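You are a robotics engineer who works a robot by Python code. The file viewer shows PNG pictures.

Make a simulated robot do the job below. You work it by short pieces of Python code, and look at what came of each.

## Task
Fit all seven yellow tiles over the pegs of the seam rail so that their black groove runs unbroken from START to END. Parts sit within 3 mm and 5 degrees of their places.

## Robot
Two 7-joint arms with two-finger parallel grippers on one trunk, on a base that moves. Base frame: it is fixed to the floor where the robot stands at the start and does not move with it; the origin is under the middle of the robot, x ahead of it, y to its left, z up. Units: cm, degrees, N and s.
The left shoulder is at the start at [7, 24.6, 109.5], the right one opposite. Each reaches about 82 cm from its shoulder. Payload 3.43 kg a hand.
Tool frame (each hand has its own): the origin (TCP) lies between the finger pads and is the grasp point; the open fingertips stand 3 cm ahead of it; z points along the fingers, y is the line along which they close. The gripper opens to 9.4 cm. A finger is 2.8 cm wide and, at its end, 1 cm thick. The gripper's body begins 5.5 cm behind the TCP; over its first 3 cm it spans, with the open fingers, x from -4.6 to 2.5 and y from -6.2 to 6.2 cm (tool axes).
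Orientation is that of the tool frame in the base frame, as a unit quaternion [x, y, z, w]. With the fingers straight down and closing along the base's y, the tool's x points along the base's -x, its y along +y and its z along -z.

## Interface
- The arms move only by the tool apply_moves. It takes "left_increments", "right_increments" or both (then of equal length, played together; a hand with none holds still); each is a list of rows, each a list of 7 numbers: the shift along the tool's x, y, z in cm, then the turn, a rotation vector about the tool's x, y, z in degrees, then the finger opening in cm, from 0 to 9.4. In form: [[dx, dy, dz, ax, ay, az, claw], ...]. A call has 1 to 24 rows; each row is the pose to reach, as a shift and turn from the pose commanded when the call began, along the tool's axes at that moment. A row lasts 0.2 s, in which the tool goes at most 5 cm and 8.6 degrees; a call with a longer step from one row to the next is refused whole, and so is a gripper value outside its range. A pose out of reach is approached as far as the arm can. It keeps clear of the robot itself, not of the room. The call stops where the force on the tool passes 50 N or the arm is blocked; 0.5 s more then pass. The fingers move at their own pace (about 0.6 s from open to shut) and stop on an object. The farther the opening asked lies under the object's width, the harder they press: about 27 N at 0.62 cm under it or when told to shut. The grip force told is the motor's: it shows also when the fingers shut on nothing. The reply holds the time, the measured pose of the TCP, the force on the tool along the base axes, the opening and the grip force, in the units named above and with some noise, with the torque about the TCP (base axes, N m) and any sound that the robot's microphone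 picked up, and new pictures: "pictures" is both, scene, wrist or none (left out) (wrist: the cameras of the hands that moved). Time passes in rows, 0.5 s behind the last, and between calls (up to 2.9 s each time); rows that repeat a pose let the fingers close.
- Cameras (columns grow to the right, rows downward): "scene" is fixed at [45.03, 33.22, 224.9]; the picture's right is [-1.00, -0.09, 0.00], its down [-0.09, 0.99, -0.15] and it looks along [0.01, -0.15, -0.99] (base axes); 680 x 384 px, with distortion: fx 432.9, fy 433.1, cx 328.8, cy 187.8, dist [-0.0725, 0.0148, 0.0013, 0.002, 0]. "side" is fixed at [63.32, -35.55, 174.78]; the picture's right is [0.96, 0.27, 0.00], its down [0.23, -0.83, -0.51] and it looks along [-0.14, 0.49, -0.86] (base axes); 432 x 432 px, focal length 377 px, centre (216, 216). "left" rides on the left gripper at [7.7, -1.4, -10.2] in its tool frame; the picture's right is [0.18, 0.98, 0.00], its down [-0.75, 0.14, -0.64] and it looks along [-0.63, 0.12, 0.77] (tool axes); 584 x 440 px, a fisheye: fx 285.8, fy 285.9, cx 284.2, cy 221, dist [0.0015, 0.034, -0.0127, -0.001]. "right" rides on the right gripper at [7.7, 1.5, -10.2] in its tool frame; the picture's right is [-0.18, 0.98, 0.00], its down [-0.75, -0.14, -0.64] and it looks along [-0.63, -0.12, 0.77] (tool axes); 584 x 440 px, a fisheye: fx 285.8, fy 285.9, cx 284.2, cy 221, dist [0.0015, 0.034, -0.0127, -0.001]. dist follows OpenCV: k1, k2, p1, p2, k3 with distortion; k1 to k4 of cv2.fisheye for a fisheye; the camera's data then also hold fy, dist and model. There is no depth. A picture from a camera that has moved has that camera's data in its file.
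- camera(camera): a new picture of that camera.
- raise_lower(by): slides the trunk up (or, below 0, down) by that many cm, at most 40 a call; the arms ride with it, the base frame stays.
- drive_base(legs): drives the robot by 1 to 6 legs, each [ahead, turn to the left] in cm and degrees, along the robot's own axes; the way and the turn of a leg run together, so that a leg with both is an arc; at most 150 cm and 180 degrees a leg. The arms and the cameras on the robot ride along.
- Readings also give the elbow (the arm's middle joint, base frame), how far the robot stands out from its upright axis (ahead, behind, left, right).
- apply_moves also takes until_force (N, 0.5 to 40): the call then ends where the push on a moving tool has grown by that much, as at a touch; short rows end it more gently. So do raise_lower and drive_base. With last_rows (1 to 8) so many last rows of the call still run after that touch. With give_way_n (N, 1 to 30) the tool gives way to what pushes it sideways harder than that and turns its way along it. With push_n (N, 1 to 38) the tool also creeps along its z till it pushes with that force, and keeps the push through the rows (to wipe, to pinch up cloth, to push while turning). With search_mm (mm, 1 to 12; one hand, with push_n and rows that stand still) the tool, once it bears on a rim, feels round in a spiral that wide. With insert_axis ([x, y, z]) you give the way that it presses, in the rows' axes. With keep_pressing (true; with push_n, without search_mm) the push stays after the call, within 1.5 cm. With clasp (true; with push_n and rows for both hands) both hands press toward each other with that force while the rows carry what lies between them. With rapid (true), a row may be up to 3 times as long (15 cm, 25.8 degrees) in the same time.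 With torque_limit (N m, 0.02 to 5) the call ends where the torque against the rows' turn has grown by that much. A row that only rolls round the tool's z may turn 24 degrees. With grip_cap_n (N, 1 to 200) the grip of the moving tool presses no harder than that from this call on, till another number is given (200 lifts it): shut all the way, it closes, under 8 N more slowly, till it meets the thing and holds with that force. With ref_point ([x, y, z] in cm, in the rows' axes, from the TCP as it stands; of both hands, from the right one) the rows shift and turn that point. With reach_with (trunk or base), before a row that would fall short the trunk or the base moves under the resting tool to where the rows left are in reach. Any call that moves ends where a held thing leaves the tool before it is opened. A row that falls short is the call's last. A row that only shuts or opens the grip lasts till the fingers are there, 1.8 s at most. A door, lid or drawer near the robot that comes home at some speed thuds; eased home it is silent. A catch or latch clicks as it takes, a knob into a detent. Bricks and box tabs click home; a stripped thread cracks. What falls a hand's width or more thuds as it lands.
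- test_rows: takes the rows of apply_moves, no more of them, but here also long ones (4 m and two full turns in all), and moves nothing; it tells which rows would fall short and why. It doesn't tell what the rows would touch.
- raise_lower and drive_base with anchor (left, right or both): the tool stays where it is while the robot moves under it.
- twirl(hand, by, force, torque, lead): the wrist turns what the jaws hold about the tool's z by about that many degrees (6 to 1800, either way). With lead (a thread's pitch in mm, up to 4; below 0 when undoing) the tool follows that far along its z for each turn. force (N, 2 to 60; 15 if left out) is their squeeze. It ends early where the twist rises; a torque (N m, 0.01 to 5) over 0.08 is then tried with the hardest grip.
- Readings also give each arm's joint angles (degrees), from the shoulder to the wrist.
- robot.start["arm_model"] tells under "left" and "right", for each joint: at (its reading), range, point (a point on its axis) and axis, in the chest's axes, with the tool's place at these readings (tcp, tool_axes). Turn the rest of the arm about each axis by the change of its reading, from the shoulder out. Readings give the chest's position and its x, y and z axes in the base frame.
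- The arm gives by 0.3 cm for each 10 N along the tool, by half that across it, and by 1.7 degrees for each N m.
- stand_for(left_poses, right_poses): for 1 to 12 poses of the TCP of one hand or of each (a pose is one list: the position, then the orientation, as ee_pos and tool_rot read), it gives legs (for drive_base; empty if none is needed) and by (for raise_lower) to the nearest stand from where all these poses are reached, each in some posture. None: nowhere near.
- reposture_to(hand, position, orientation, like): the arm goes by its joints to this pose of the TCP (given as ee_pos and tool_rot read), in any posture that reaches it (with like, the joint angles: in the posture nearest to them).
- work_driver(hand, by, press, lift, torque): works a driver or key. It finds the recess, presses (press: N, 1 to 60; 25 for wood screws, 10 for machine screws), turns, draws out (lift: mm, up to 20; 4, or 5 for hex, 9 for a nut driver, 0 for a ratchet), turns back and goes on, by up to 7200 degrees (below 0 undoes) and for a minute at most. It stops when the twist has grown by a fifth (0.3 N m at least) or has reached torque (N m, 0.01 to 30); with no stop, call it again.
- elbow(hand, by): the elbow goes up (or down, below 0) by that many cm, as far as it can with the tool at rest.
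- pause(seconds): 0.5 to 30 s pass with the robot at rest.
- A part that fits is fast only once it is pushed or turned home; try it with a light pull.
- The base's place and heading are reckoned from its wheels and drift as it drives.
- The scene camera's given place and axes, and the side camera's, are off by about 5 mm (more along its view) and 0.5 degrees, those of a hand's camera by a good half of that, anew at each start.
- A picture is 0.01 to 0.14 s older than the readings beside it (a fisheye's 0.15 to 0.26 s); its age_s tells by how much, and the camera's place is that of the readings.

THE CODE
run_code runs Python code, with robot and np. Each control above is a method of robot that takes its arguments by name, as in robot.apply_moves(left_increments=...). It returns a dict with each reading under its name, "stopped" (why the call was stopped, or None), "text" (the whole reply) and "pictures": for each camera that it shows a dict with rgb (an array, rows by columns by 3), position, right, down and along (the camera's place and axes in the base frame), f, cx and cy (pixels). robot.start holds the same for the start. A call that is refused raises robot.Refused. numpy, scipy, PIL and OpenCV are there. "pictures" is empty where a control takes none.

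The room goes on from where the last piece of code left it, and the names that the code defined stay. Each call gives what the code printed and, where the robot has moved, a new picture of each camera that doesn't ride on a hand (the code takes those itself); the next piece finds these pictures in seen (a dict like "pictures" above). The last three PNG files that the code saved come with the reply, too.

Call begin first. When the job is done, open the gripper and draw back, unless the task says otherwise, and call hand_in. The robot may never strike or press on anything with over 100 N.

Request:
begin()

```text
The code runs in /workdir/runs/start0.
t: 0.0
left_ee_pos: [49.9, 30.96, 113.52]
left_tool_rot: [0.0, 1.0, -0.001, 0.001]
left_contact_force: [0.0, 0.3, 0.1]
left_wrist_torque: [-0.02, 0.0, 0.0]
left_width: 9.39
left_finger_force: 0.1
left_joint angles: [164.5, -4.7, -14.4, 88.1, 36.4, -93.3, 13.4]
left_elbow: [17.63, 22.9, 136.69]
right_ee_pos: [35.21, -6.62, 104.42]
right_tool_rot: [0.0, 1.0, 0.001, 0.0]
right_contact_force: [0.5, 0.3, -0.1]
right_wrist_torque: [-0.03, -0.03, -0.02]
right_width: 9.39
right_finger_force: 0.1
right_joint angles: [103.5, 35.5, 102.1, 120.5, 65.5, 126.2, -136.4]
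right_elbow: [31.61, -38.96, 115.97]
trunk travel left (down, up): [-67.5, 16.5]
robot x, y, heading: [0.3, 0.17, 0.1]
stands out: [54.8, 27.2, 37.1, 45.8]
chest position: [-0.03, 0.07, 109.5]
chest axes: [[1.0, 0.0, -0.0001], [0.0, 1.0, 0.0], [0.0001, 0.0, 1.0]]
at 0 s; pictures: scene, side
```

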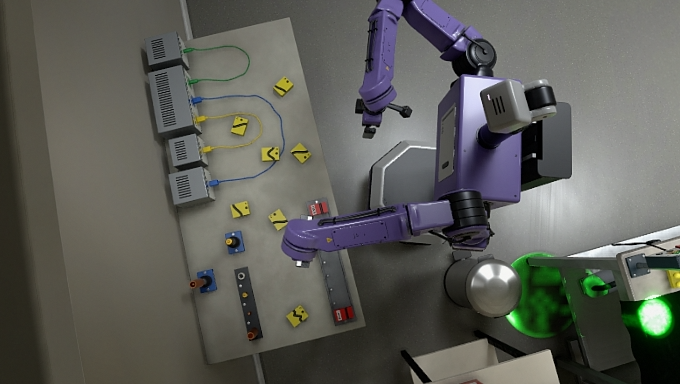

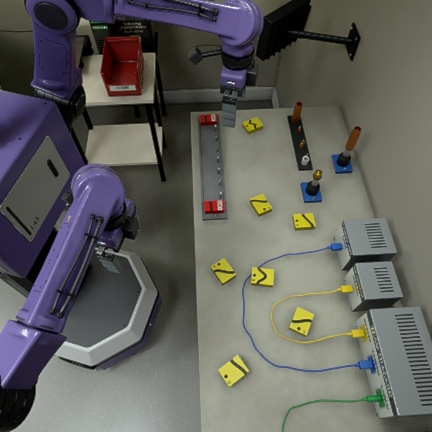

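```python
import cv2, json, os
from PIL import Image
print(robot.start.keys())
for k,v in robot.start.items():
    if k not in('pictures','text'): print(k,v)
for k,p in robot.start['pictures'].items():
    print(k,{a:b for a,b in p.items() if a!='rgb'})
def save(img,name,s=1,crop=None):
    if crop is not None:
        x0,y0,x1,y1=crop; img=img[y0:y1,x0:x1]
    if s!=1: img=cv2.resize(img,None,fx=s,fy=s,interpolation=cv2.INTER_CUBIC)
    Image.fromarray(img).save(name)
r=robot.camera(camera='left'); print(r['text']); L=r['pictures']['left']
print({a:b for a,b in L.items() if a!='rgb'})
save(L['rgb'],'left.png',2)
save(robot.start['pictures']['side']['rgb'],'side.png',4,(180,90,400,420))
save(robot.start['pictures']['scene']['rgb'],'scene.png',4,(140,10,380,380))
```

```text
dict_keys(['stopped', 'text', 't', 'left_ee_pos', 'left_tool_rot', 'left_contact_force', 'left_wrist_torque', 'left_width', 'left_finger_force', 'left_joint angles', 'left_elbow', 'right_ee_pos', 'right_tool_rot', 'right_contact_force', 'right_wrist_torque', 'right_width', 'right_finger_force', 'right_joint angles', 'right_elbow', 'trunk travel left (down, up)', 'robot x, y, heading', 'stands out', 'chest position', 'chest axes', 'pictures', 'arm_model'])
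stopped None
t 0.0
left_ee_pos [49.9, 30.96, 113.52]
left_tool_rot [0.0, 1.0, -0.001, 0.001]
left_contact_force [0.0, 0.3, 0.1]
left_wrist_torque [-0.02, 0.0, 0.0]
left_width 9.39
left_finger_force 0.1
left_joint angles [164.5, -4.7, -14.4, 88.1, 36.4, -93.3, 13.4]
left_elbow [17.63, 22.9, 136.69]
right_ee_pos [35.21, -6.62, 104.42]
right_tool_rot [0.0, 1.0, 0.001, 0.0]
right_contact_force [0.5, 0.3, -0.1]
right_wrist_torque [-0.03, -0.03, -0.02]
right_width 9.39
right_finger_force 0.1
right_joint angles [103.5, 35.5, 102.1, 120.5, 65.5, 126.2, -136.4]
right_elbow [31.61, -38.96, 115.97]
trunk travel left (down, up) [-67.5, 16.5]
robot x, y, heading [0.3, 0.17, 0.1]
stands out [54.8, 27.2, 37.1, 45.8]
chest position [-0.03, 0.07, 109.5]
chest axes [[1.0, 0.0, -0.0001], [0.0, 1.0, 0.0], [0.0001, 0.0, 1.0]]
arm_model {'left': {'at': [164.5, -4.74, -14.38, 88.08, 36.36, -93.27, 13.43], 'range': [[-66.0, 170.0], [-23.0, 147.0], [-147.0, 147.0], [2.0, 144.0], [-164.0, 164.0], [-164.0, 164.0], [-172.0, 172.0]], 'point': [[6.99, 17.71, 0.01], [6.99, 24.63, 0.01], [9.3, 23.91, 8.35], [17.48, 22.97, 27.11], [28.31, 25.32, 27.76], [49.86, 30.88, 23.06], [49.87, 30.88, 17.56]], 'axis': [[0.0, -1.0, 0.0], [-0.9636, 0.0, 0.2672], [-0.2663, 0.0826, -0.9604], [-0.218, 0.9653, 0.1435], [-0.9473, -0.2447, 0.2067], [-0.2013, -0.8422, 0.5002], [-0.0008, 0.0002, 1.0]], 'slides': [False, False, False, False, False, False, False], 'tcp': [49.88, 30.88, 4.06], 'tool_axes': [[-1.0, -0.0003, -0.0008], [-0.0003, 1.0, -0.0002], [0.0008, -0.0002, -1.0]]}, 'right': {'at': [103.55, 35.52, 102.13, 120.5, 65.46, 126.23, -136.44], 'range': [[-66.0, 170.0], [-23.0, 147.0], [-147.0, 147.0], [2.0, 144.0], [-164.0, 164.0], [-164.0, 164.0], [-172.0, 172.0]], 'point': [[6.99, -17.71, 0.01], [6.99, -24.63, 0.01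], [13.86, -29.68, 1.66], [31.39, -39.09, 6.53], [34.51, -28.89, 9.6], [35.23, -6.59, 14.01], [35.22, -6.58, 8.51]], 'axis': [[0.0, -1.0, 0.0], [0.2343, 0.0, -0.9722], [0.7912, -0.581, 0.1907], [-0.3478, -0.171, 0.9218], [0.0318, 0.9805, 0.1939], [-0.5971, 0.6281, -0.4989], [-0.0011, 0.001, -1.0]], 'slides': [False, False, False, False, False, False, False], 'tcp': [35.21, -6.57, -4.99], 'tool_axes': [[-1.0, 0.0004, 0.0011], [0.0004, 1.0, 0.001], [-0.0011, 0.001, -1.0]]}}
scene {'position': array([ 45.03,  33.22, 224.9 ]), 'right': array([-0.9961, -0.0884,  0.    ]), 'down': array([-0.0875,  0.9852, -0.1472]), 'along': array([ 0.013 , -0.1466, -0.9891]), 'f': 432.9, 'cx': 328.8, 'cy': 187.8, 'fy': 433.1, 'dist': array([-0.0725,  0.0148,  0.0013,  0.002 ,  0.    ]), 'model': 'radial', 'age_s': 0.11}
right {'position': array([ 27.49,  -5.01, 114.58]), 'right': array([1.847e-01, 9.828e-01, 9.000e-04]), 'down': array([ 0.7529, -0.142 ,  0.6426]), 'along': array([ 0.6317, -0.118 , -0.7662]), 'f': 285.8, 'cx': 284.2, 'cy': 221.0, 'fy': 285.9, 'dist': array([ 0.0015,  0.034 , -0.0127, -0.001 ]), 'model': 'fisheye', 'age_s': 0.213}
left {'position': array([ 42.04,  29.37, 123.73]), 'right': array([-1.850e-01,  9.828e-01,  4.000e-04]), 'down': array([0.7541, 0.1417, 0.6412]), 'along': array([ 0.6301,  0.1189, -0.7674]), 'f': 285.8, 'cx': 284.2, 'cy': 221.0, 'fy': 285.9, 'dist': array([ 0.0015,  0.034 , -0.0127, -0.001 ]), 'model': 'fisheye', 'age_s': 0.197}
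side {'position': array([ 63.32, -35.55, 174.78]), 'right': array([0.964, 0.266, 0.   ]), 'down': array([ 0.2286, -0.8286, -0.5111]), 'along': array([-0.1359,  0.4927, -0.8595]), 'f': 376.7, 'cx': 216.0, 'cy': 216.0, 'age_s': 0.085}
taken
{'position': array([ 42.04,  29.37, 123.73]), 'right': array([-1.850e-01,  9.828e-01,  4.000e-04]), 'down': array([0.7541, 0.1417, 0.6412]), 'along': array([ 0.6301,  0.1189, -0.7674]), 'f': 285.8, 'cx': 284.2, 'cy': 221.0, 'fy': 285.9, 'dist': array([ 0.0015,  0.034 , -0.0127, -0.001 ]), 'model': 'fisheye', 'age_s': 0.197}
at 0 s; pictures: left.png, side.png, scene.png
```

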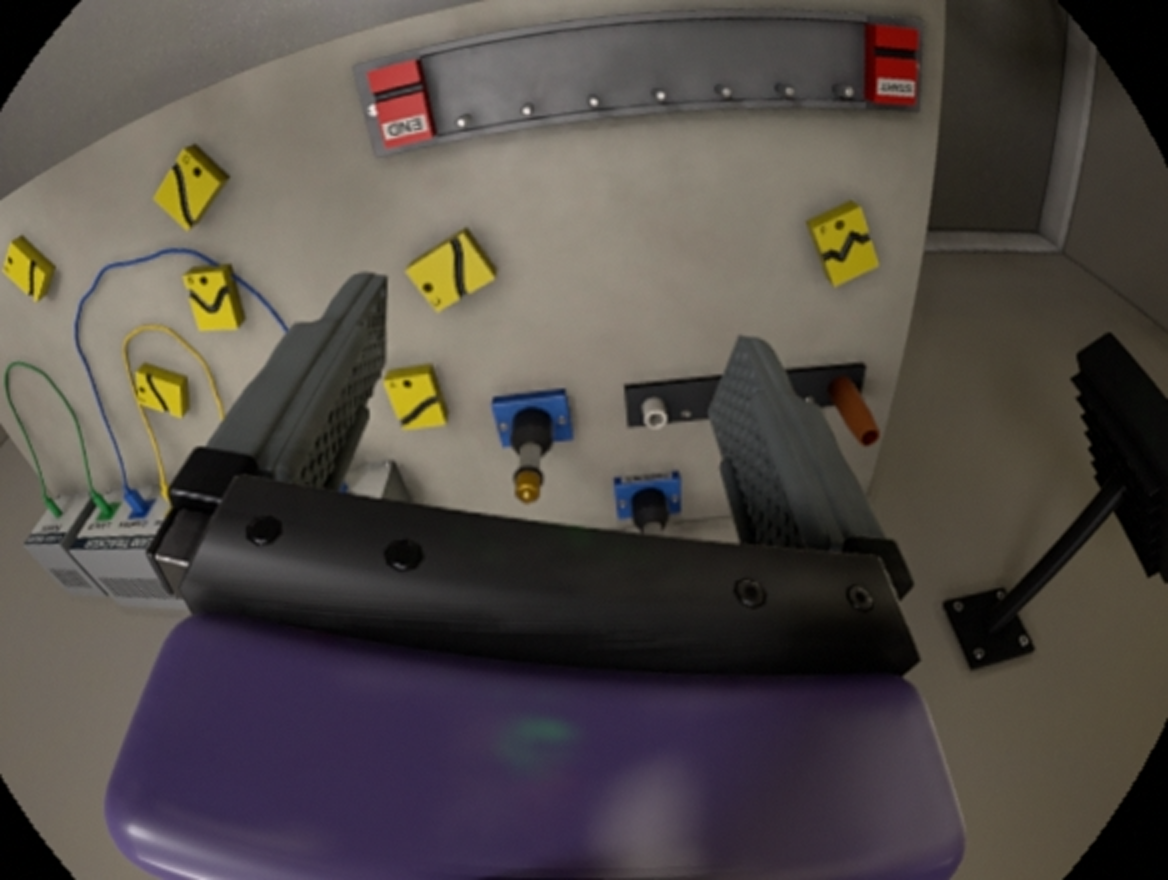

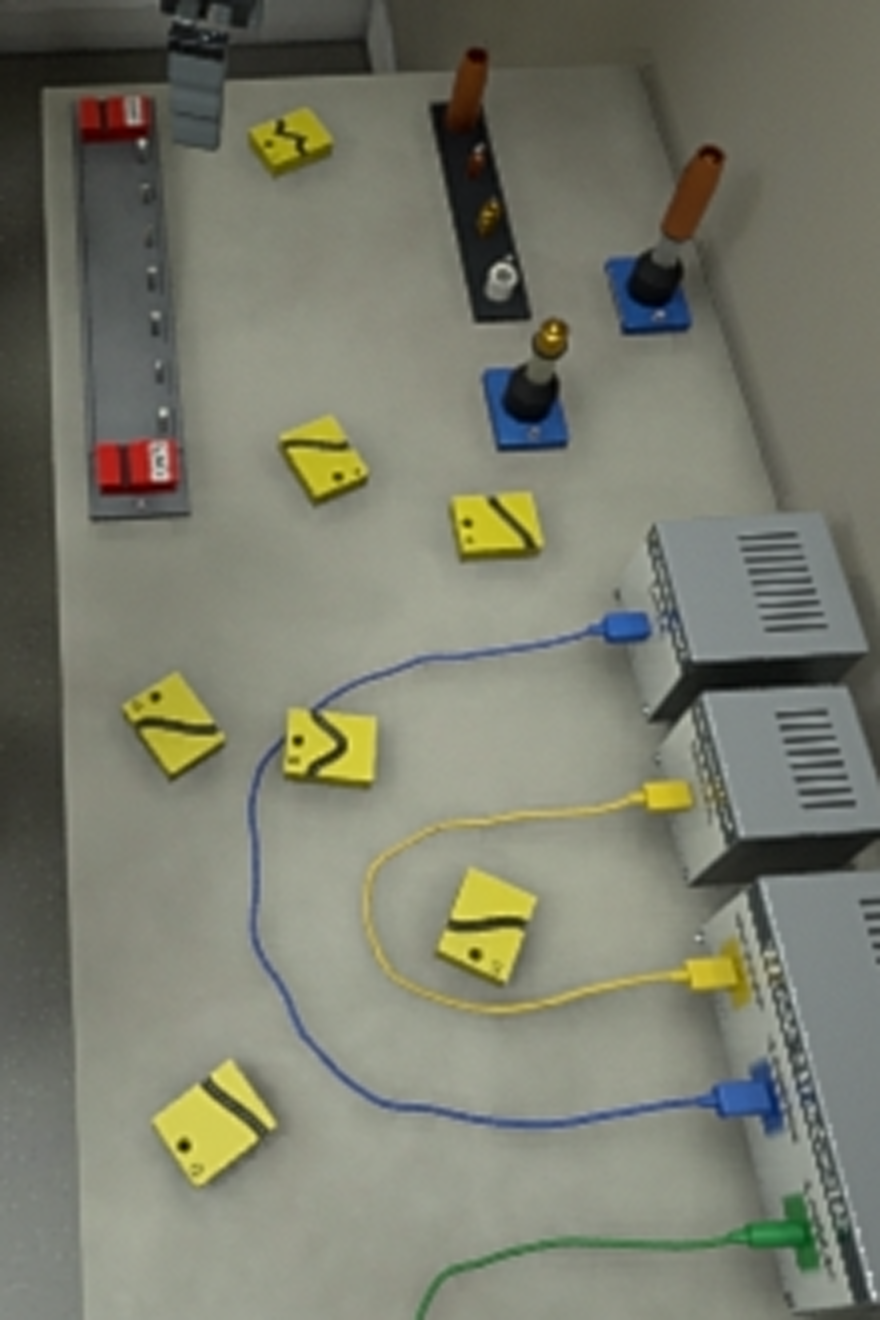

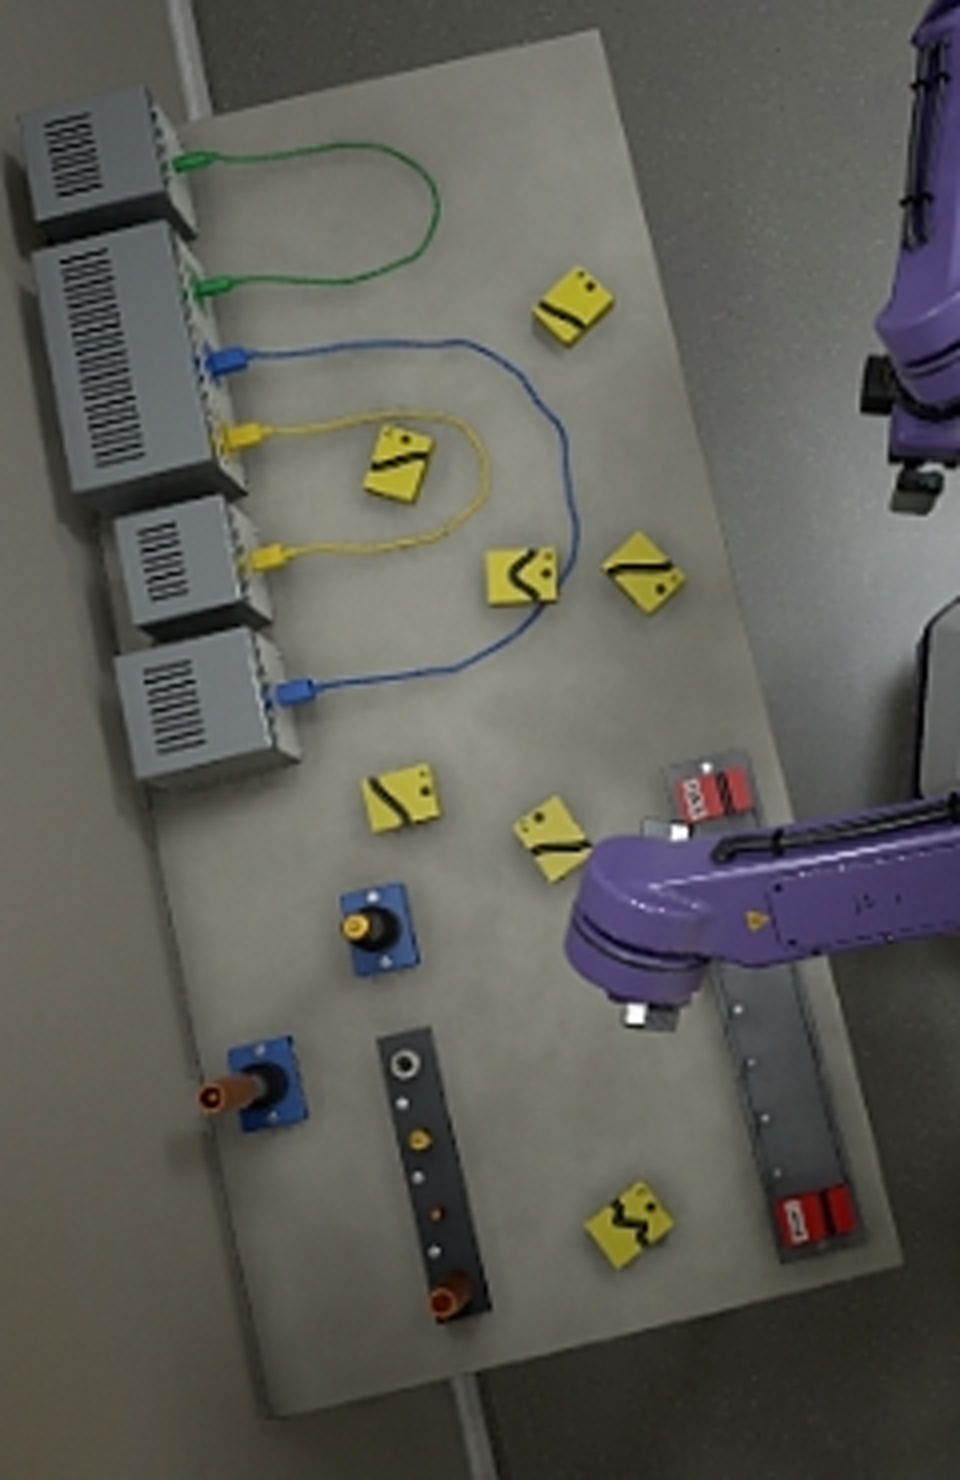

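```python
from scipy.spatial.transform import Rotation as Rot
from scipy.optimize import least_squares
def camR(p):
    R=np.stack([p['right'],p['down'],p['along']],1).astype(float)
    u,s,vt=np.linalg.svd(R); return u@vt
def Kof(p): return np.array([[p['f'],0,p['cx']],[0,p.get('fy',p['f']),p['cy']],[0,0,1.]])
def proj(p,X):
    X=np.asarray(X,float); sh=X.shape[:-1]
    c=(X.reshape(-1,3)-p['position'])@camR(p)
    m=p.get('model')
    if m=='fisheye':
        r=np.hypot(c[:,0],c[:,1]); th=np.arctan2(r,c[:,2]); k=p['dist']
        td=th*(1+k[0]*th**2+k[1]*th**4+k[2]*th**6+k[3]*th**8)
        s=td/np.maximum(r,1e-9); x=c[:,0]*s; y=c[:,1]*s
    else:
        x=c[:,0]/c[:,2]; y=c[:,1]/c[:,2]
        if m=='radial':
            k1,k2,p1,p2,k3=p['dist']; r2=x*x+y*y; d=1+k1*r2+k2*r2**2+k3*r2**3
            x,y=x*d+2*p1*x*y+p2*(r2+2*x*x), y*d+p1*(r2+2*y*y)+2*p2*x*y
    return np.stack([x*p['f']+p['cx'],y*p.get('fy',p['f'])+p['cy']],1).reshape(sh+(2,))
def ray(p,uv):
    uv=np.asarray(uv,float).reshape(-1,2); m=p.get('model')
    x=(uv[:,0]-p['cx'])/p['f']; y=(uv[:,1]-p['cy'])/p.get('fy',p['f'])
    if m=='fisheye':
        td=np.hypot(x,y); th=td.copy(); k=p['dist']
        for i in range(20): th=td/(1+k[0]*th**2+k[1]*th**4+k[2]*th**6+k[3]*th**8)
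        s=np.sin(th)/np.maximum(td,1e-9); d=np.stack([x*s,y*s,np.cos(th)],1)
    else:
        if m=='radial':
            q=cv2.undistortPoints(uv.reshape(-1,1,2),Kof(p),np.asarray(p['dist'],float)).reshape(-1,2); x,y=q.T
        d=np.stack([x,y,np.ones_like(x)],1); d/=np.linalg.norm(d,axis=1)[:,None]
    return d@camR(p).T
def onz(p,uv,z):
    d=ray(p,uv); t=(z-p['position'][2])/d[:,2]; return p['position']+d*t[:,None]
def tri(obs):
    A=np.zeros((3,3));b=np.zeros(3)
    for p,uv in obs:
        d=ray(p,uv)[0]; M=np.eye(3)-np.outer(d,d); A+=M; b+=M@p['position']
    X=np.linalg.solve(A,b); return X,[np.round(proj(p,X)-uv,1) for p,uv in obs]
np.set_printoptions(precision=2,suppress=True,linewidth=160)
S0=robot.start['pictures']['scene']; D0=robot.start['pictures']['side']; L0=L
sc=lambda x,y:np.array([140+(x+.5)/4-.5,10+(y+.5)/4-.5]); sd=lambda x,y:np.array([180+(x+.5)/4-.5,90+(y+.5)/4-.5]); lf=lambda x,y:np.array([(x+.5)/2-.5,(y+.5)/2-.5])
for n,a,b,c in [('A',(650,1207),(268,144),(840,224)),('B',(539,817),(337,476),(427,287)),('C',(426,790),(467,523),(411,382)),('D',(660,589),(155,696),(197,172)),('E',(546,573),(297,740),(204,280)),('F',(405,439),(475,954),(142,376)),('G',(590,286),(184,1145),(18,251))]:
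    print(n,tri([(S0,sc(*a)),(D0,sd(*b)),(L0,lf(*c))]))
print('corner',tri([(S0,sc(903,1264)),(D0,sd(42,88))]))
print('peg1',tri([(S0,sc(777,1172)),(D0,sd(142,143)),(L0,lf(848,92))]))
print('peg4',tri([(S0,sc(738,1009)),(D0,sd(152,272)),(L0,lf(660,95))]))
print('peg7',tri([(D0,sd(163,412)),(L0,lf(462,121))]))
```

```text
A (array([50.37, 52.29, 83.79]), [array([ 4.7, -0.5]), array([2.6, 1. ]), array([1.1, 4.4])])
B (array([62.26, 22.27, 84.01]), [array([ 4.9, -0.2]), array([2.8, 1.2]), array([1.5, 5.1])])
C (array([71.85, 21.09, 83.46]), [array([4.8, 0.5]), array([3. , 1.7]), array([0.9, 4.5])])
D (array([54.22,  2.64, 84.17]), [array([4.8, 0.2]), array([2.9, 0.8]), array([0.2, 5.2])])
E (array([63.81,  2.09, 83.93]), [array([4.9, 0.3]), array([3. , 1.3]), array([0.9, 4.9])])
F (array([76.79, -8.6 , 83.01]), [array([6.1, 0.7]), array([1.7, 3.2]), array([2.7, 7.8])])
G (array([ 62.76, -23.33,  82.75]), [array([5.2, 1.8]), array([2.3, 2.8]), array([0.1, 6.1])])
corner (array([30.33, 55.02, 82.72]), [array([ 3.3, -0.8]), array([ 3.2, -0. ])])
peg1 (array([40.71, 48.34, 85.42]), [array([ 4.4, -1. ]), array([2.5, 0.5]), array([1.2, 4.6])])
peg4 (array([44.88, 36.  , 85.15]), [array([ 4.4, -0.9]), array([2.5, 0.3]), array([1., 5.])])
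peg7 (array([48.28, 23.54, 85.36]), [array([-0.1,  0. ]), array([0.1, 0.3])])
at 0 s; pictures: none, as the robot has not moved
```

```python
print('mount',tri([(D0,np.array([353.,39])),(L0,lf(988,628))]))
print('monitor corner',tri([(D0,np.array([262.,60])),(L0,lf(1112,336))]))
print('torch1',tri([(S0,sc(354,926)),(D0,sd(552,332)),(L0,lf(527,490))]))
print('torch2',tri([(S0,sc(211,1097)),(D0,sd(709,156))]))
print('nozzle',tri([(S0,sc(442,1301)),(D0,sd(476,55)),(L0,lf(868,437))]))
print('base front',onz(S0,[[370,180],[371,200],[372,165]],25))
RD=np.diag([-1.,1,-1])
def Rz(a): return Rot.from_euler('z',a,degrees=True).as_matrix()
def down(psi,tilt=0): return Rz(psi)@RD@Rot.from_euler('y',tilt,degrees=True).as_matrix()
def meas(r,h): return np.array(r[h+'_ee_pos'],float),Rot.from_quat(r[h+'_tool_rot']).as_matrix()
CMD={h:list(meas(robot.start,h)) for h in('left','right')}
CLAW={'left':9.4,'right':9.4}
LAST=robot.start
def yaw_of(R): return np.degrees(np.arctan2(-R[1,0],-R[0,0]))
def brief(r,h):
    p,R=meas(r,h)
    print(h,'t',r['t'],'pos',p,'yaw %.1f'%yaw_of(R),'z-axis',np.round(R[:,2],3),'F',r[h+'_contact_force'],'T',r[h+'_wrist_torque'],'w',r[h+'_width'],'g',r[h+'_finger_force'],'stop',r['stopped'])
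def mkrows(h,pos,R,claw,step=4.0,astep=7.5):
    p0,R0=CMD[h]; d=R0.T@(np.asarray(pos,float)-p0); rv=Rot.from_matrix(R0.T@R).as_rotvec(degrees=True)
    n=int(max(1,np.ceil(np.linalg.norm(d)/step),np.ceil(np.linalg.norm(rv)/astep)))
    return d,rv,n
def go(h,pos=None,R=None,claw=None,step=4.0,astep=7.5,hold=0,quiet=False,**kw):
    global LAST
    pos=CMD[h][0].copy() if pos is None else np.asarray(pos,float); R=CMD[h][1].copy() if R is None else R
    if claw is not None: CLAW[h]=claw
    while True:
        d,rv,n=mkrows(h,pos,R,CLAW[h],step,astep); m=min(n,24-hold)
        rows=[list(d*i/n)+list(rv*i/n)+[CLAW[h]] for i in range(1,m+1)]
        if m==n: rows+= [rows[-1]]*hold
        rows=[[float(x) for x in q] for q in rows]
        r=robot.apply_moves(**{h+'_increments':rows},pictures='none',**kw); LAST=r
        p0,R0=CMD[h]; CMD[h]=[p0+R0@(d*m/n),R0@Rot.from_rotvec(rv*m/n,degrees=True).as_matrix()]
        pm,Rm=meas(r,h)
        if r['stopped'] or np.linalg.norm(pm-CMD[h][0])>0.8:
            print('!!',r['text']); CMD[h]=[pm,Rm]; break
        if m==n: break
    if not quiet: brief(r,h)
    return r
def test(h,pos,R):
    d,rv,n=mkrows(h,pos,R,9.4)
    r=robot.test_rows(**{h+'_increments':[[float(x) for x in list(d)+list(rv)+[CLAW[h]]]]}); return r['text']
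SH=[]
def shot(h,tag=''):
    r=robot.camera(camera=h); p=r['pictures'][h]; p['tag']=tag; p['hand']=h; p['tcp']=meas(LAST,h); p['cmd']=[x.copy() for x in CMD[h]]; p['base']=LAST.get('robot x, y, heading'); SH.append(p); return p
print(test('left',[46,36,98],down(15)))
```

```text
mount (array([ 76.  ,  78.18, 101.96]), [array([-0.2,  2.6]), array([2.9, 1.9])])
monitor corner (array([48.3 , 78.8 , 90.37]), [array([-0.2, -2.4]), array([-3.8, -1.4])])
torch1 (array([74.54, 32.5 , 91.77]), [array([ 5.2, -0.1]), array([3.8, 1.9]), array([2.4, 4.2])])
torch2 (array([82.26, 45.78, 98.4 ]), [array([4.4, 0. ]), array([ 4.8, -0.3])])
nozzle (array([65.25, 60.04, 89.78]), [array([ 4.6, -0.1]), array([3.1, 1.6]), array([1.7, 3.2])])
base front [[28.77 -1.8  25.  ]
 [27.61  7.56 25.  ]
 [28.36 -9.02 25.  ]]
every row is in reach
at 0 s; pictures: scene, side
```

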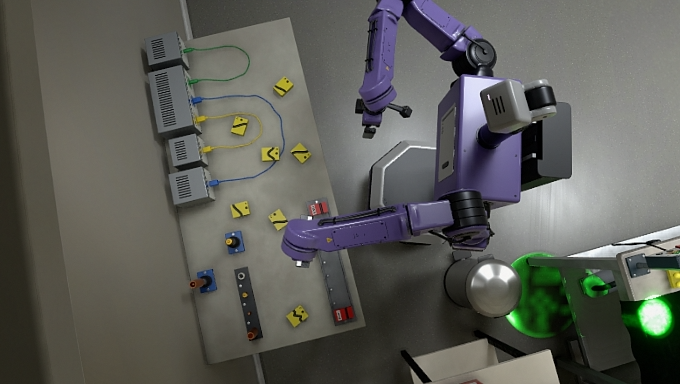

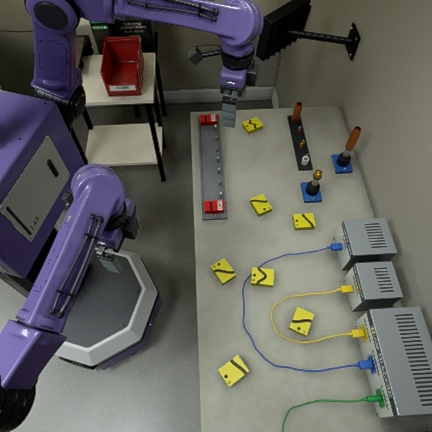

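```python
go('left',[47,36,98],down(15)); p=shot('left','rail mid'); save(p['rgb'],'a.png',2)
go('left',[45,46,94],down(15)); p=shot('left','rail start'); save(p['rgb'],'b.png',2)
go('left',[51,24,94],down(15)); p=shot('left','rail end'); save(p['rgb'],'c.png',2)
print(LAST['text'])
for p in SH: print(p['position'],p['along'],p['tcp'][0],p['age_s'])
```

```text
left t 1.7 pos [46.92 36.08 98.24] yaw 14.9 z-axis [-0.    0.01 -1.  ] F [0.7, 0.4, -0.7] T [0.02, -0.02, 0.03] w 9.39 g 0.1 stop None
left t 3.0 pos [44.93 46.03 94.02] yaw 14.9 z-axis [-0.  0. -1.] F [0.0, 0.3, 0.1] T [-0.01, 0.03, 0.01] w 9.39 g 0.1 stop None
left t 4.9 pos [50.97 23.77 93.91] yaw 14.9 z-axis [-0.01  0.01 -1.  ] F [0.2, -0.5, 0.1] T [0.02, -0.03, 0.03] w 9.39 g 0.1 stop None
t: 4.9
left_ee_pos: [50.97, 23.77, 93.91]
left_tool_rot: [-0.13, 0.992, 0.003, -0.002]
left_contact_force: [0.2, -0.5, 0.1]
left_wrist_torque: [0.02, -0.03, 0.03]
left_width: 9.39
left_finger_force: 0.1
left_joint angles: [149.0, -11.6, -6.8, 101.4, 32.8, -58.3, 19.2]
left_elbow: [24.13, 19.16, 132.14]
right_ee_pos: [35.21, -6.6, 104.41]
right_tool_rot: [0.0, 1.0, 0.0, 0.0]
right_contact_force: [0.4, 0.9, -0.1]
right_wrist_torque: [0.02, 0.02, -0.01]
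right_width: 9.39
right_finger_force: 0.0
right_joint angles: [103.5, 35.5, 102.1, 120.5, 65.4, 126.2, -136.4]
right_elbow: [31.61, -38.96, 115.97]
left joints allow a turn about the tool's z of: [260.0, -30.0]
trunk travel left (down, up): [-67.5, 16.5]
robot x, y, heading: [0.3, 0.17, 0.1]
stands out: [56.3, 27.2, 31.1, 45.7]
chest position: [-0.03, 0.09, 109.51]
chest axes: [[1.0, 0.0, 0.0], [0.0, 1.0, -0.0002], [0.0, 0.0002, 1.0]]
[ 39.77  32.69 108.28] [ 0.58  0.28 -0.77] [46.92 36.08 98.24] 0.2
[ 37.78  42.59 104.19] [ 0.58  0.28 -0.77] [44.93 46.03 94.02] 0.203
[ 43.9   20.37 104.13] [ 0.58  0.28 -0.77] [50.97 23.77 93.91] 0.199
at 5 s; pictures: scene, side, a.png, b.png, c.png
```

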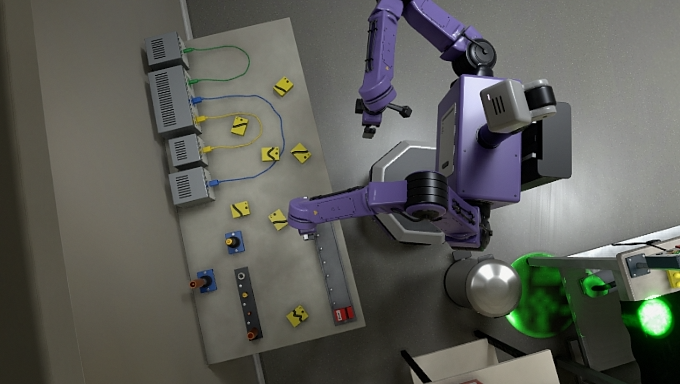

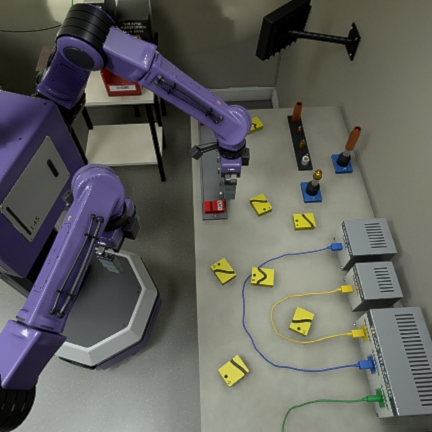

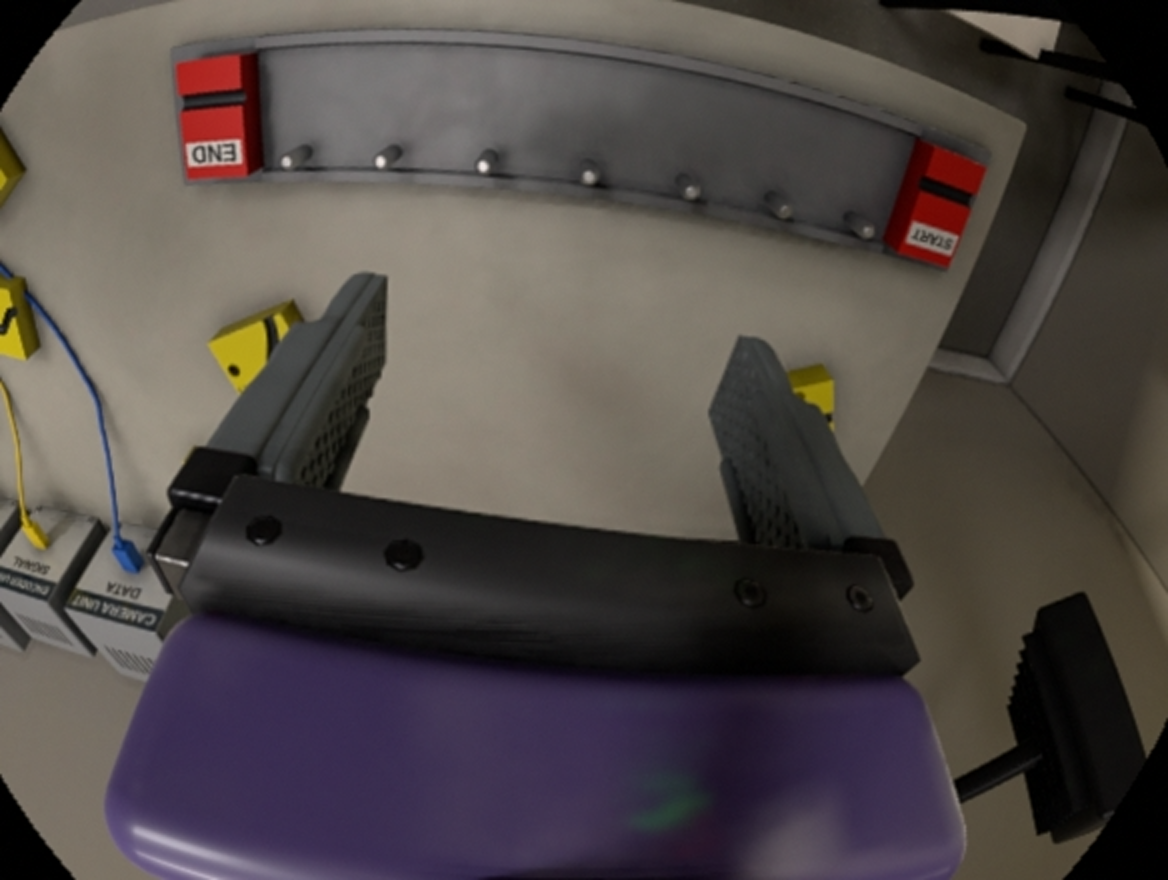

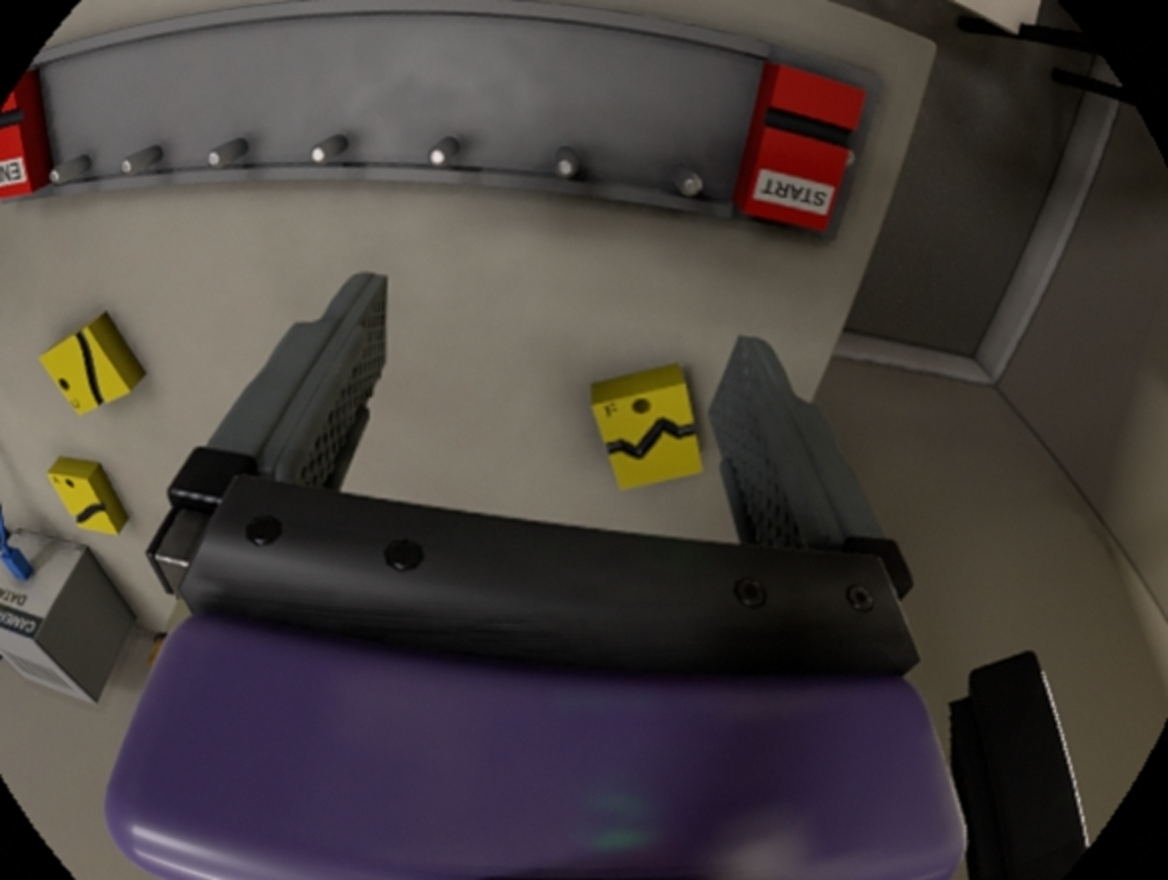

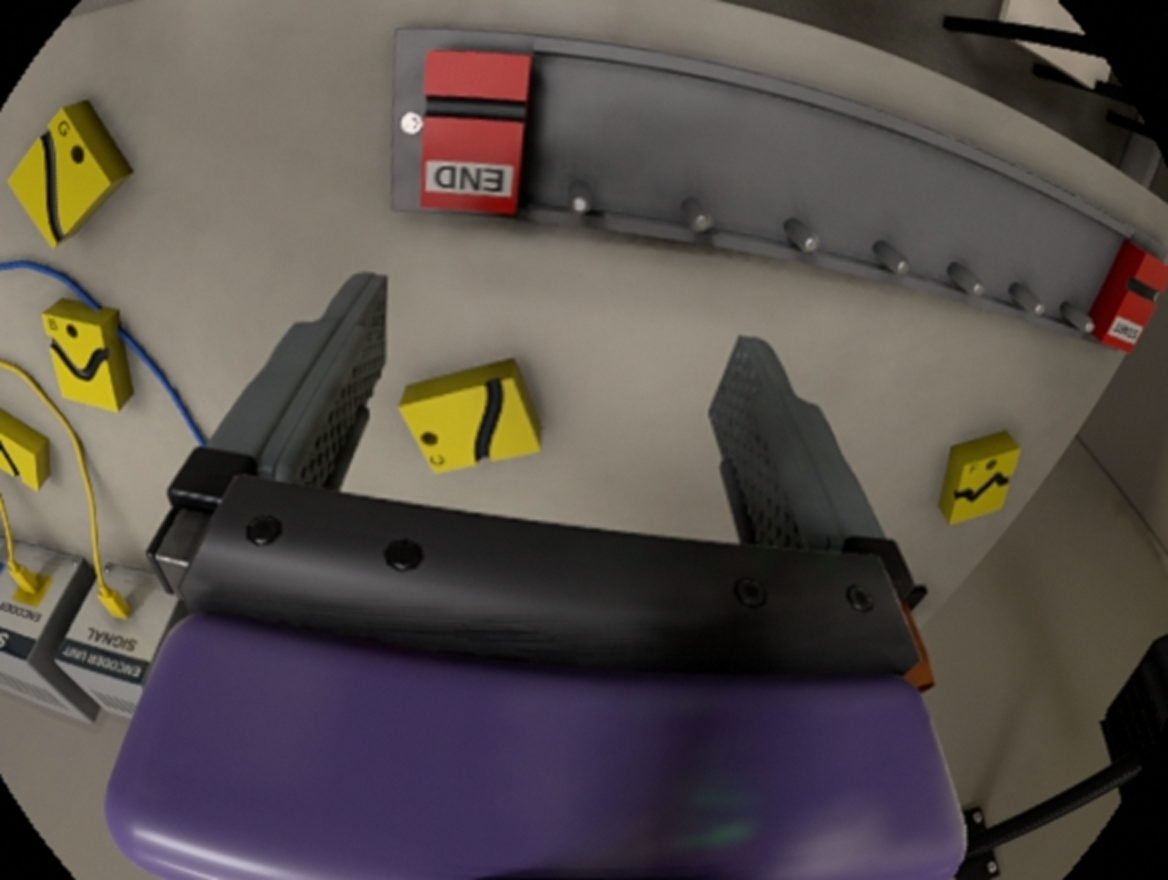

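```python
def settle(h,t=0.6):
    global LAST
    LAST=robot.pause(seconds=t); return LAST
def look(h,pos,R,tag='',**kw):
    go(h,pos,R,quiet=True,**kw); settle(h); brief(LAST,h); return shot(h,tag)
p=look('left',[52,20,94],down(-30),'c1'); 
p=look('left',[50,20,94],down(-75),'c2'); save(p['rgb'],'a.png',2)
p=look('left',[46,34,93],down(-75),'c3'); 
p=look('left',[43,44,93],down(-75),'c4'); save(p['rgb'],'b.png',2)
p=look('left',[43,36,95],down(-120),'c5'); 
p=look('left',[42,34,95],down(-165),'c6'); save(p['rgb'],'c.png',2)
print(LAST['text'])
```

```text
left t 7.2 pos [52.15 19.81 94.07] yaw -29.9 z-axis [-0.01  0.01 -1.  ] F [0.7, 0.1, -0.2] T [0.0, -0.01, 0.01] w 9.39 g 0.1 stop None
left t 9.9 pos [50.02 19.86 94.04] yaw -74.9 z-axis [ 0.  0. -1.] F [0.6, 0.2, 0.1] T [0.0, 0.01, 0.03] w 9.39 g 0.0 stop None
left t 11.9 pos [45.95 33.95 92.86] yaw -74.9 z-axis [ 0.  0. -1.] F [0.1, 0.0, 0.3] T [-0.01, 0.01, 0.0] w 9.39 g 0.0 stop None
left t 13.7 pos [42.75 44.05 93.06] yaw -74.9 z-axis [ 0.  0. -1.] F [0.2, -0.3, 0.4] T [-0.02, 0.0, 0.0] w 9.39 g 0.1 stop None
left t 16.3 pos [42.95 36.11 95.04] yaw -120.2 z-axis [ 0. -0. -1.] F [-0.6, 0.4, 0.0] T [0.0, 0.0, -0.02] w 9.39 g 0.1 stop None
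left t 18.6 pos [42.03 33.99 95.04] yaw -165.2 z-axis [ 0. -0. -1.] F [0.2, 0.6, 0.7] T [0.02, -0.01, -0.01] w 9.39 g 0.1 stop None
t: 18.6
left_ee_pos: [42.03, 33.99, 95.04]
left_tool_rot: [0.992, 0.129, 0.001, 0.001]
left_contact_force: [0.2, 0.6, 0.7]
left_mean force: [0.16, -0.02, -0.01]
left_wrist_torque: [0.02, -0.01, -0.01]
left_width: 9.39
left_finger_force: 0.1
left_joint angles: [168.6, 42.8, 1.5, 120.2, -32.6, -69.0, -121.4]
left_elbow: [14.07, 44.26, 129.69]
right_ee_pos: [35.22, -6.61, 104.41]
right_tool_rot: [0.0, 1.0, 0.0, 0.0]
right_contact_force: [0.0, 0.3, 0.0]
right_mean force: [0.18, -0.14, 0.04]
right_wrist_torque: [0.0, 0.02, -0.02]
right_width: 9.39
right_finger_force: 0.1
right_joint angles: [103.5, 35.5, 102.1, 120.5, 65.4, 126.2, -136.4]
right_elbow: [31.61, -38.96, 115.97]
trunk travel left (down, up): [-67.5, 16.5]
robot x, y, heading: [0.3, 0.17, 0.1]
stands out: [51.8, 27.2, 51.9, 45.8]
chest position: [-0.03, 0.08, 109.51]
chest axes: [[1.0, 0.0, -0.0001], [0.0, 1.0, -0.0001], [0.0001, 0.0001, 1.0]]
at 19 s; pictures: scene, side, a.png, b.png, c.png
```

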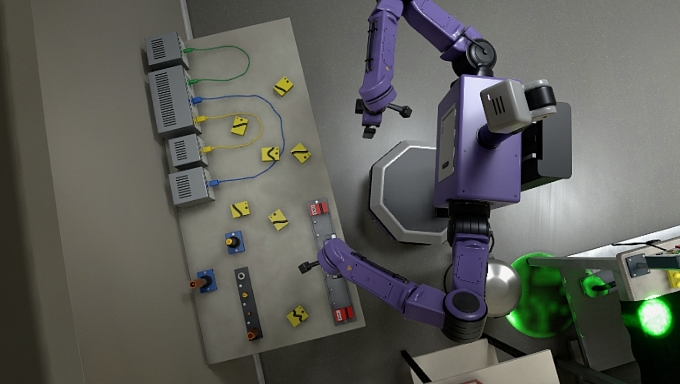

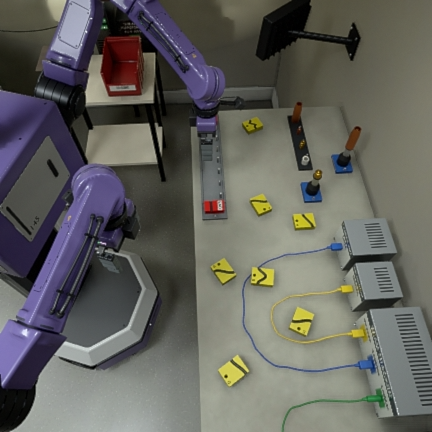

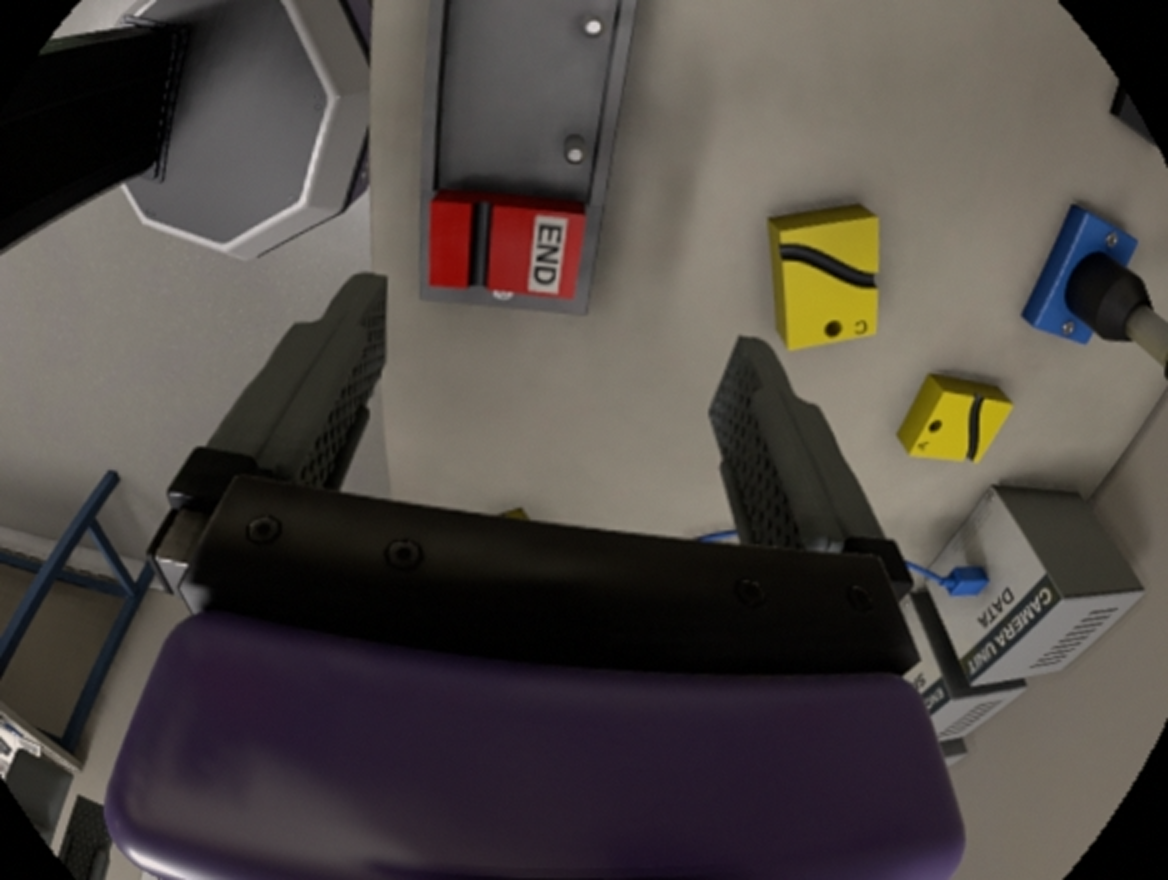

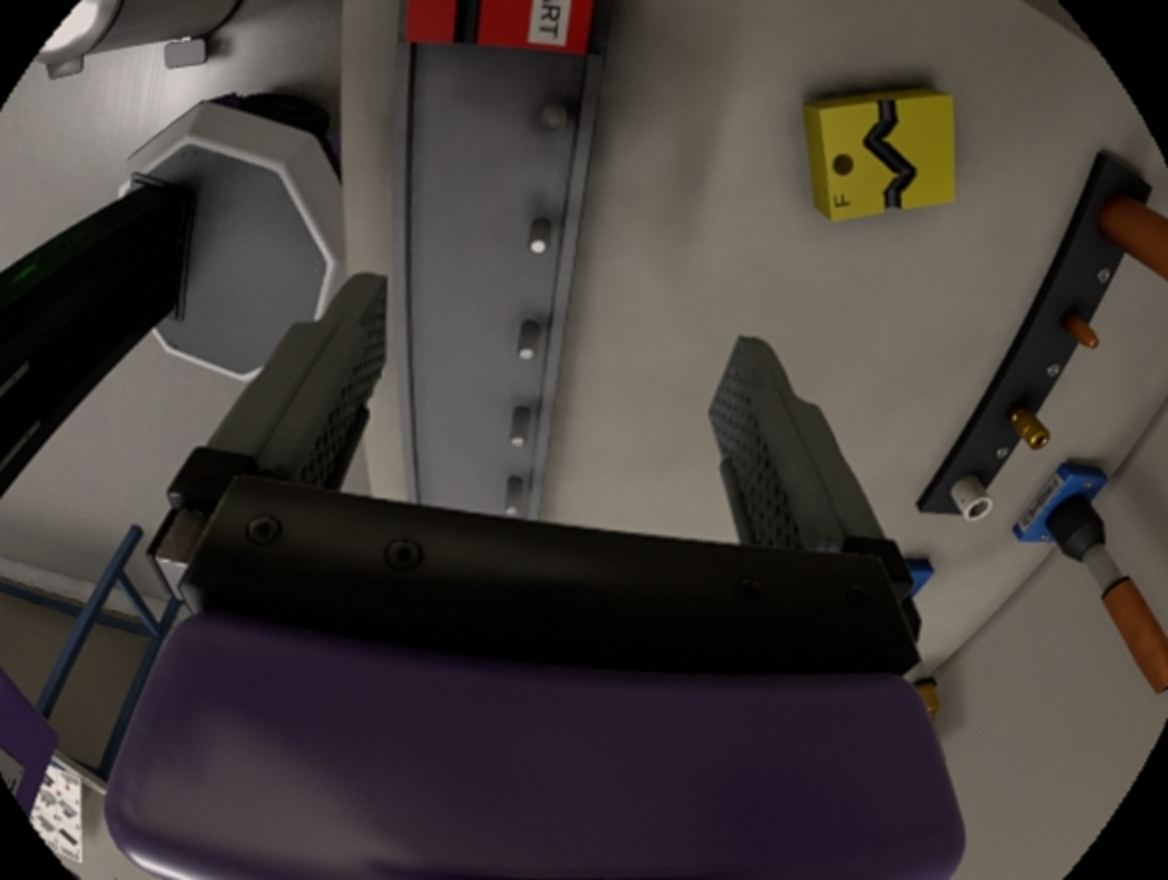

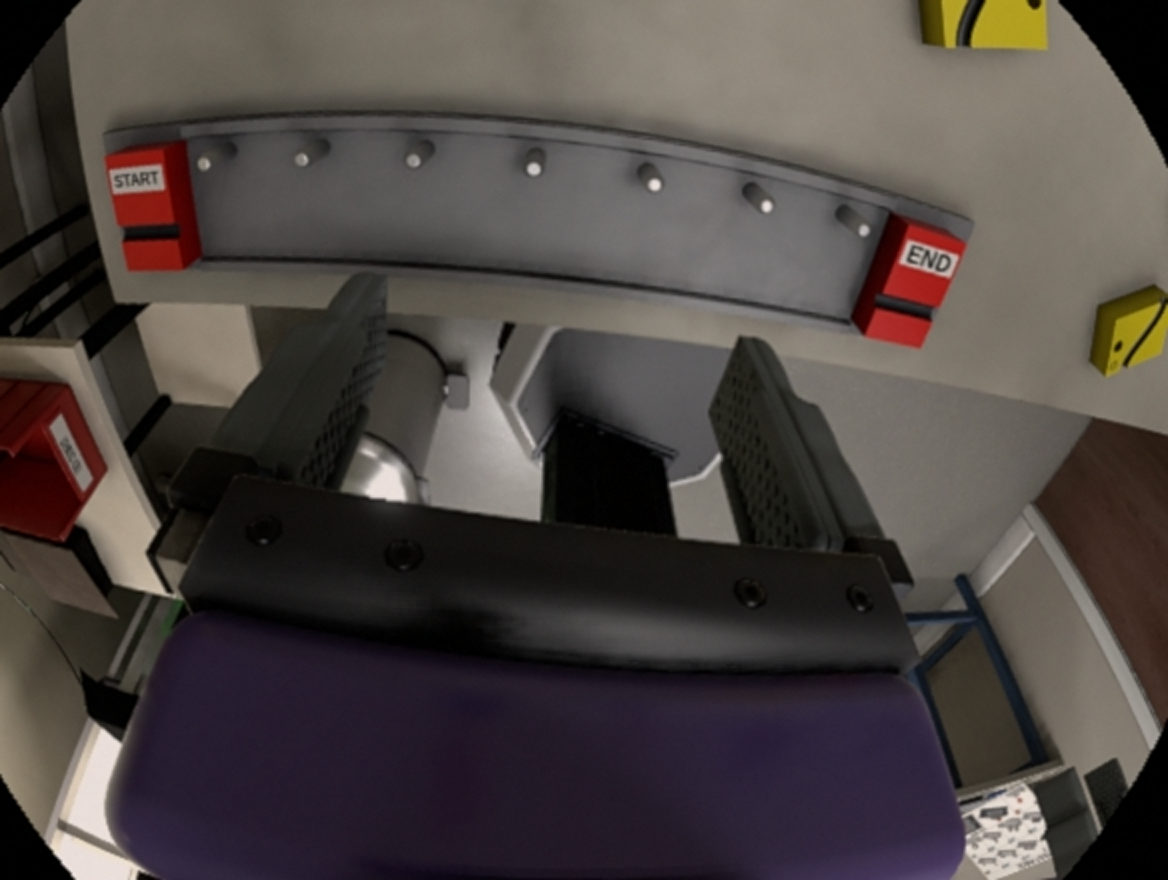

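```python
pg={0:[(868,229),(784,212),(692,193),(590,178),(484,166),(382,162),(288,163)],
    1:[(690,185),(566,169),(437,158),(318,156),(215,160),(128,167),(57,178)],
    2:[(1088,327),(1038,309),(977,288),(901,267),(810,243),(703,221),(580,204)]}
PEG=np.array([tri([(SH[i],lf(*pg[i][k])) for i in pg])[0] for k in range(7)]); print(PEG); print(np.diff(PEG,axis=0))
HF=tri([(SH[1],lf(641,405)),(SH[6],lf(843,164))]);HC=tri([(SH[2],lf(429,438)),(SH[4],lf(833,328))]);print(HF,HC)
PT=np.vstack([PEG,HF[0],HC[0]])
def patch(img,uv,r=10,s=6):
    M=np.array([[1/s,0,uv[0]-r+0.5/s],[0,1/s,uv[1]-r+0.5/s]])
    return cv2.warpAffine(img,M,(2*r*s,2*r*s),flags=cv2.INTER_CUBIC|cv2.WARP_INVERSE_MAP)
sheet=np.vstack([np.hstack([patch(p['rgb'],uv) for uv in proj(p,PT)]) for p in SH]); save(sheet,'a.png')
```

```text
[[40.27 48.57 84.23]
 [41.77 44.44 84.15]
 [43.14 40.21 84.19]
 [44.58 36.02 84.16]
 [45.96 31.8  84.12]
 [47.36 27.62 84.13]
 [48.86 23.37 84.04]]
[[ 1.49 -4.13 -0.08]
 [ 1.38 -4.23  0.04]
 [ 1.44 -4.19 -0.03]
 [ 1.38 -4.22 -0.04]
 [ 1.4  -4.19  0.02]
 [ 1.5  -4.24 -0.09]]
(array([49.87, 52.18, 83.22]), [array([ 1.2, -2.1]), array([2.2, 2. ])]) (array([62.43, 21.95, 82.65]), [array([ 1.5, -1.8]), array([1.3, 2.2])])
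at 19 s; pictures: a.png
```

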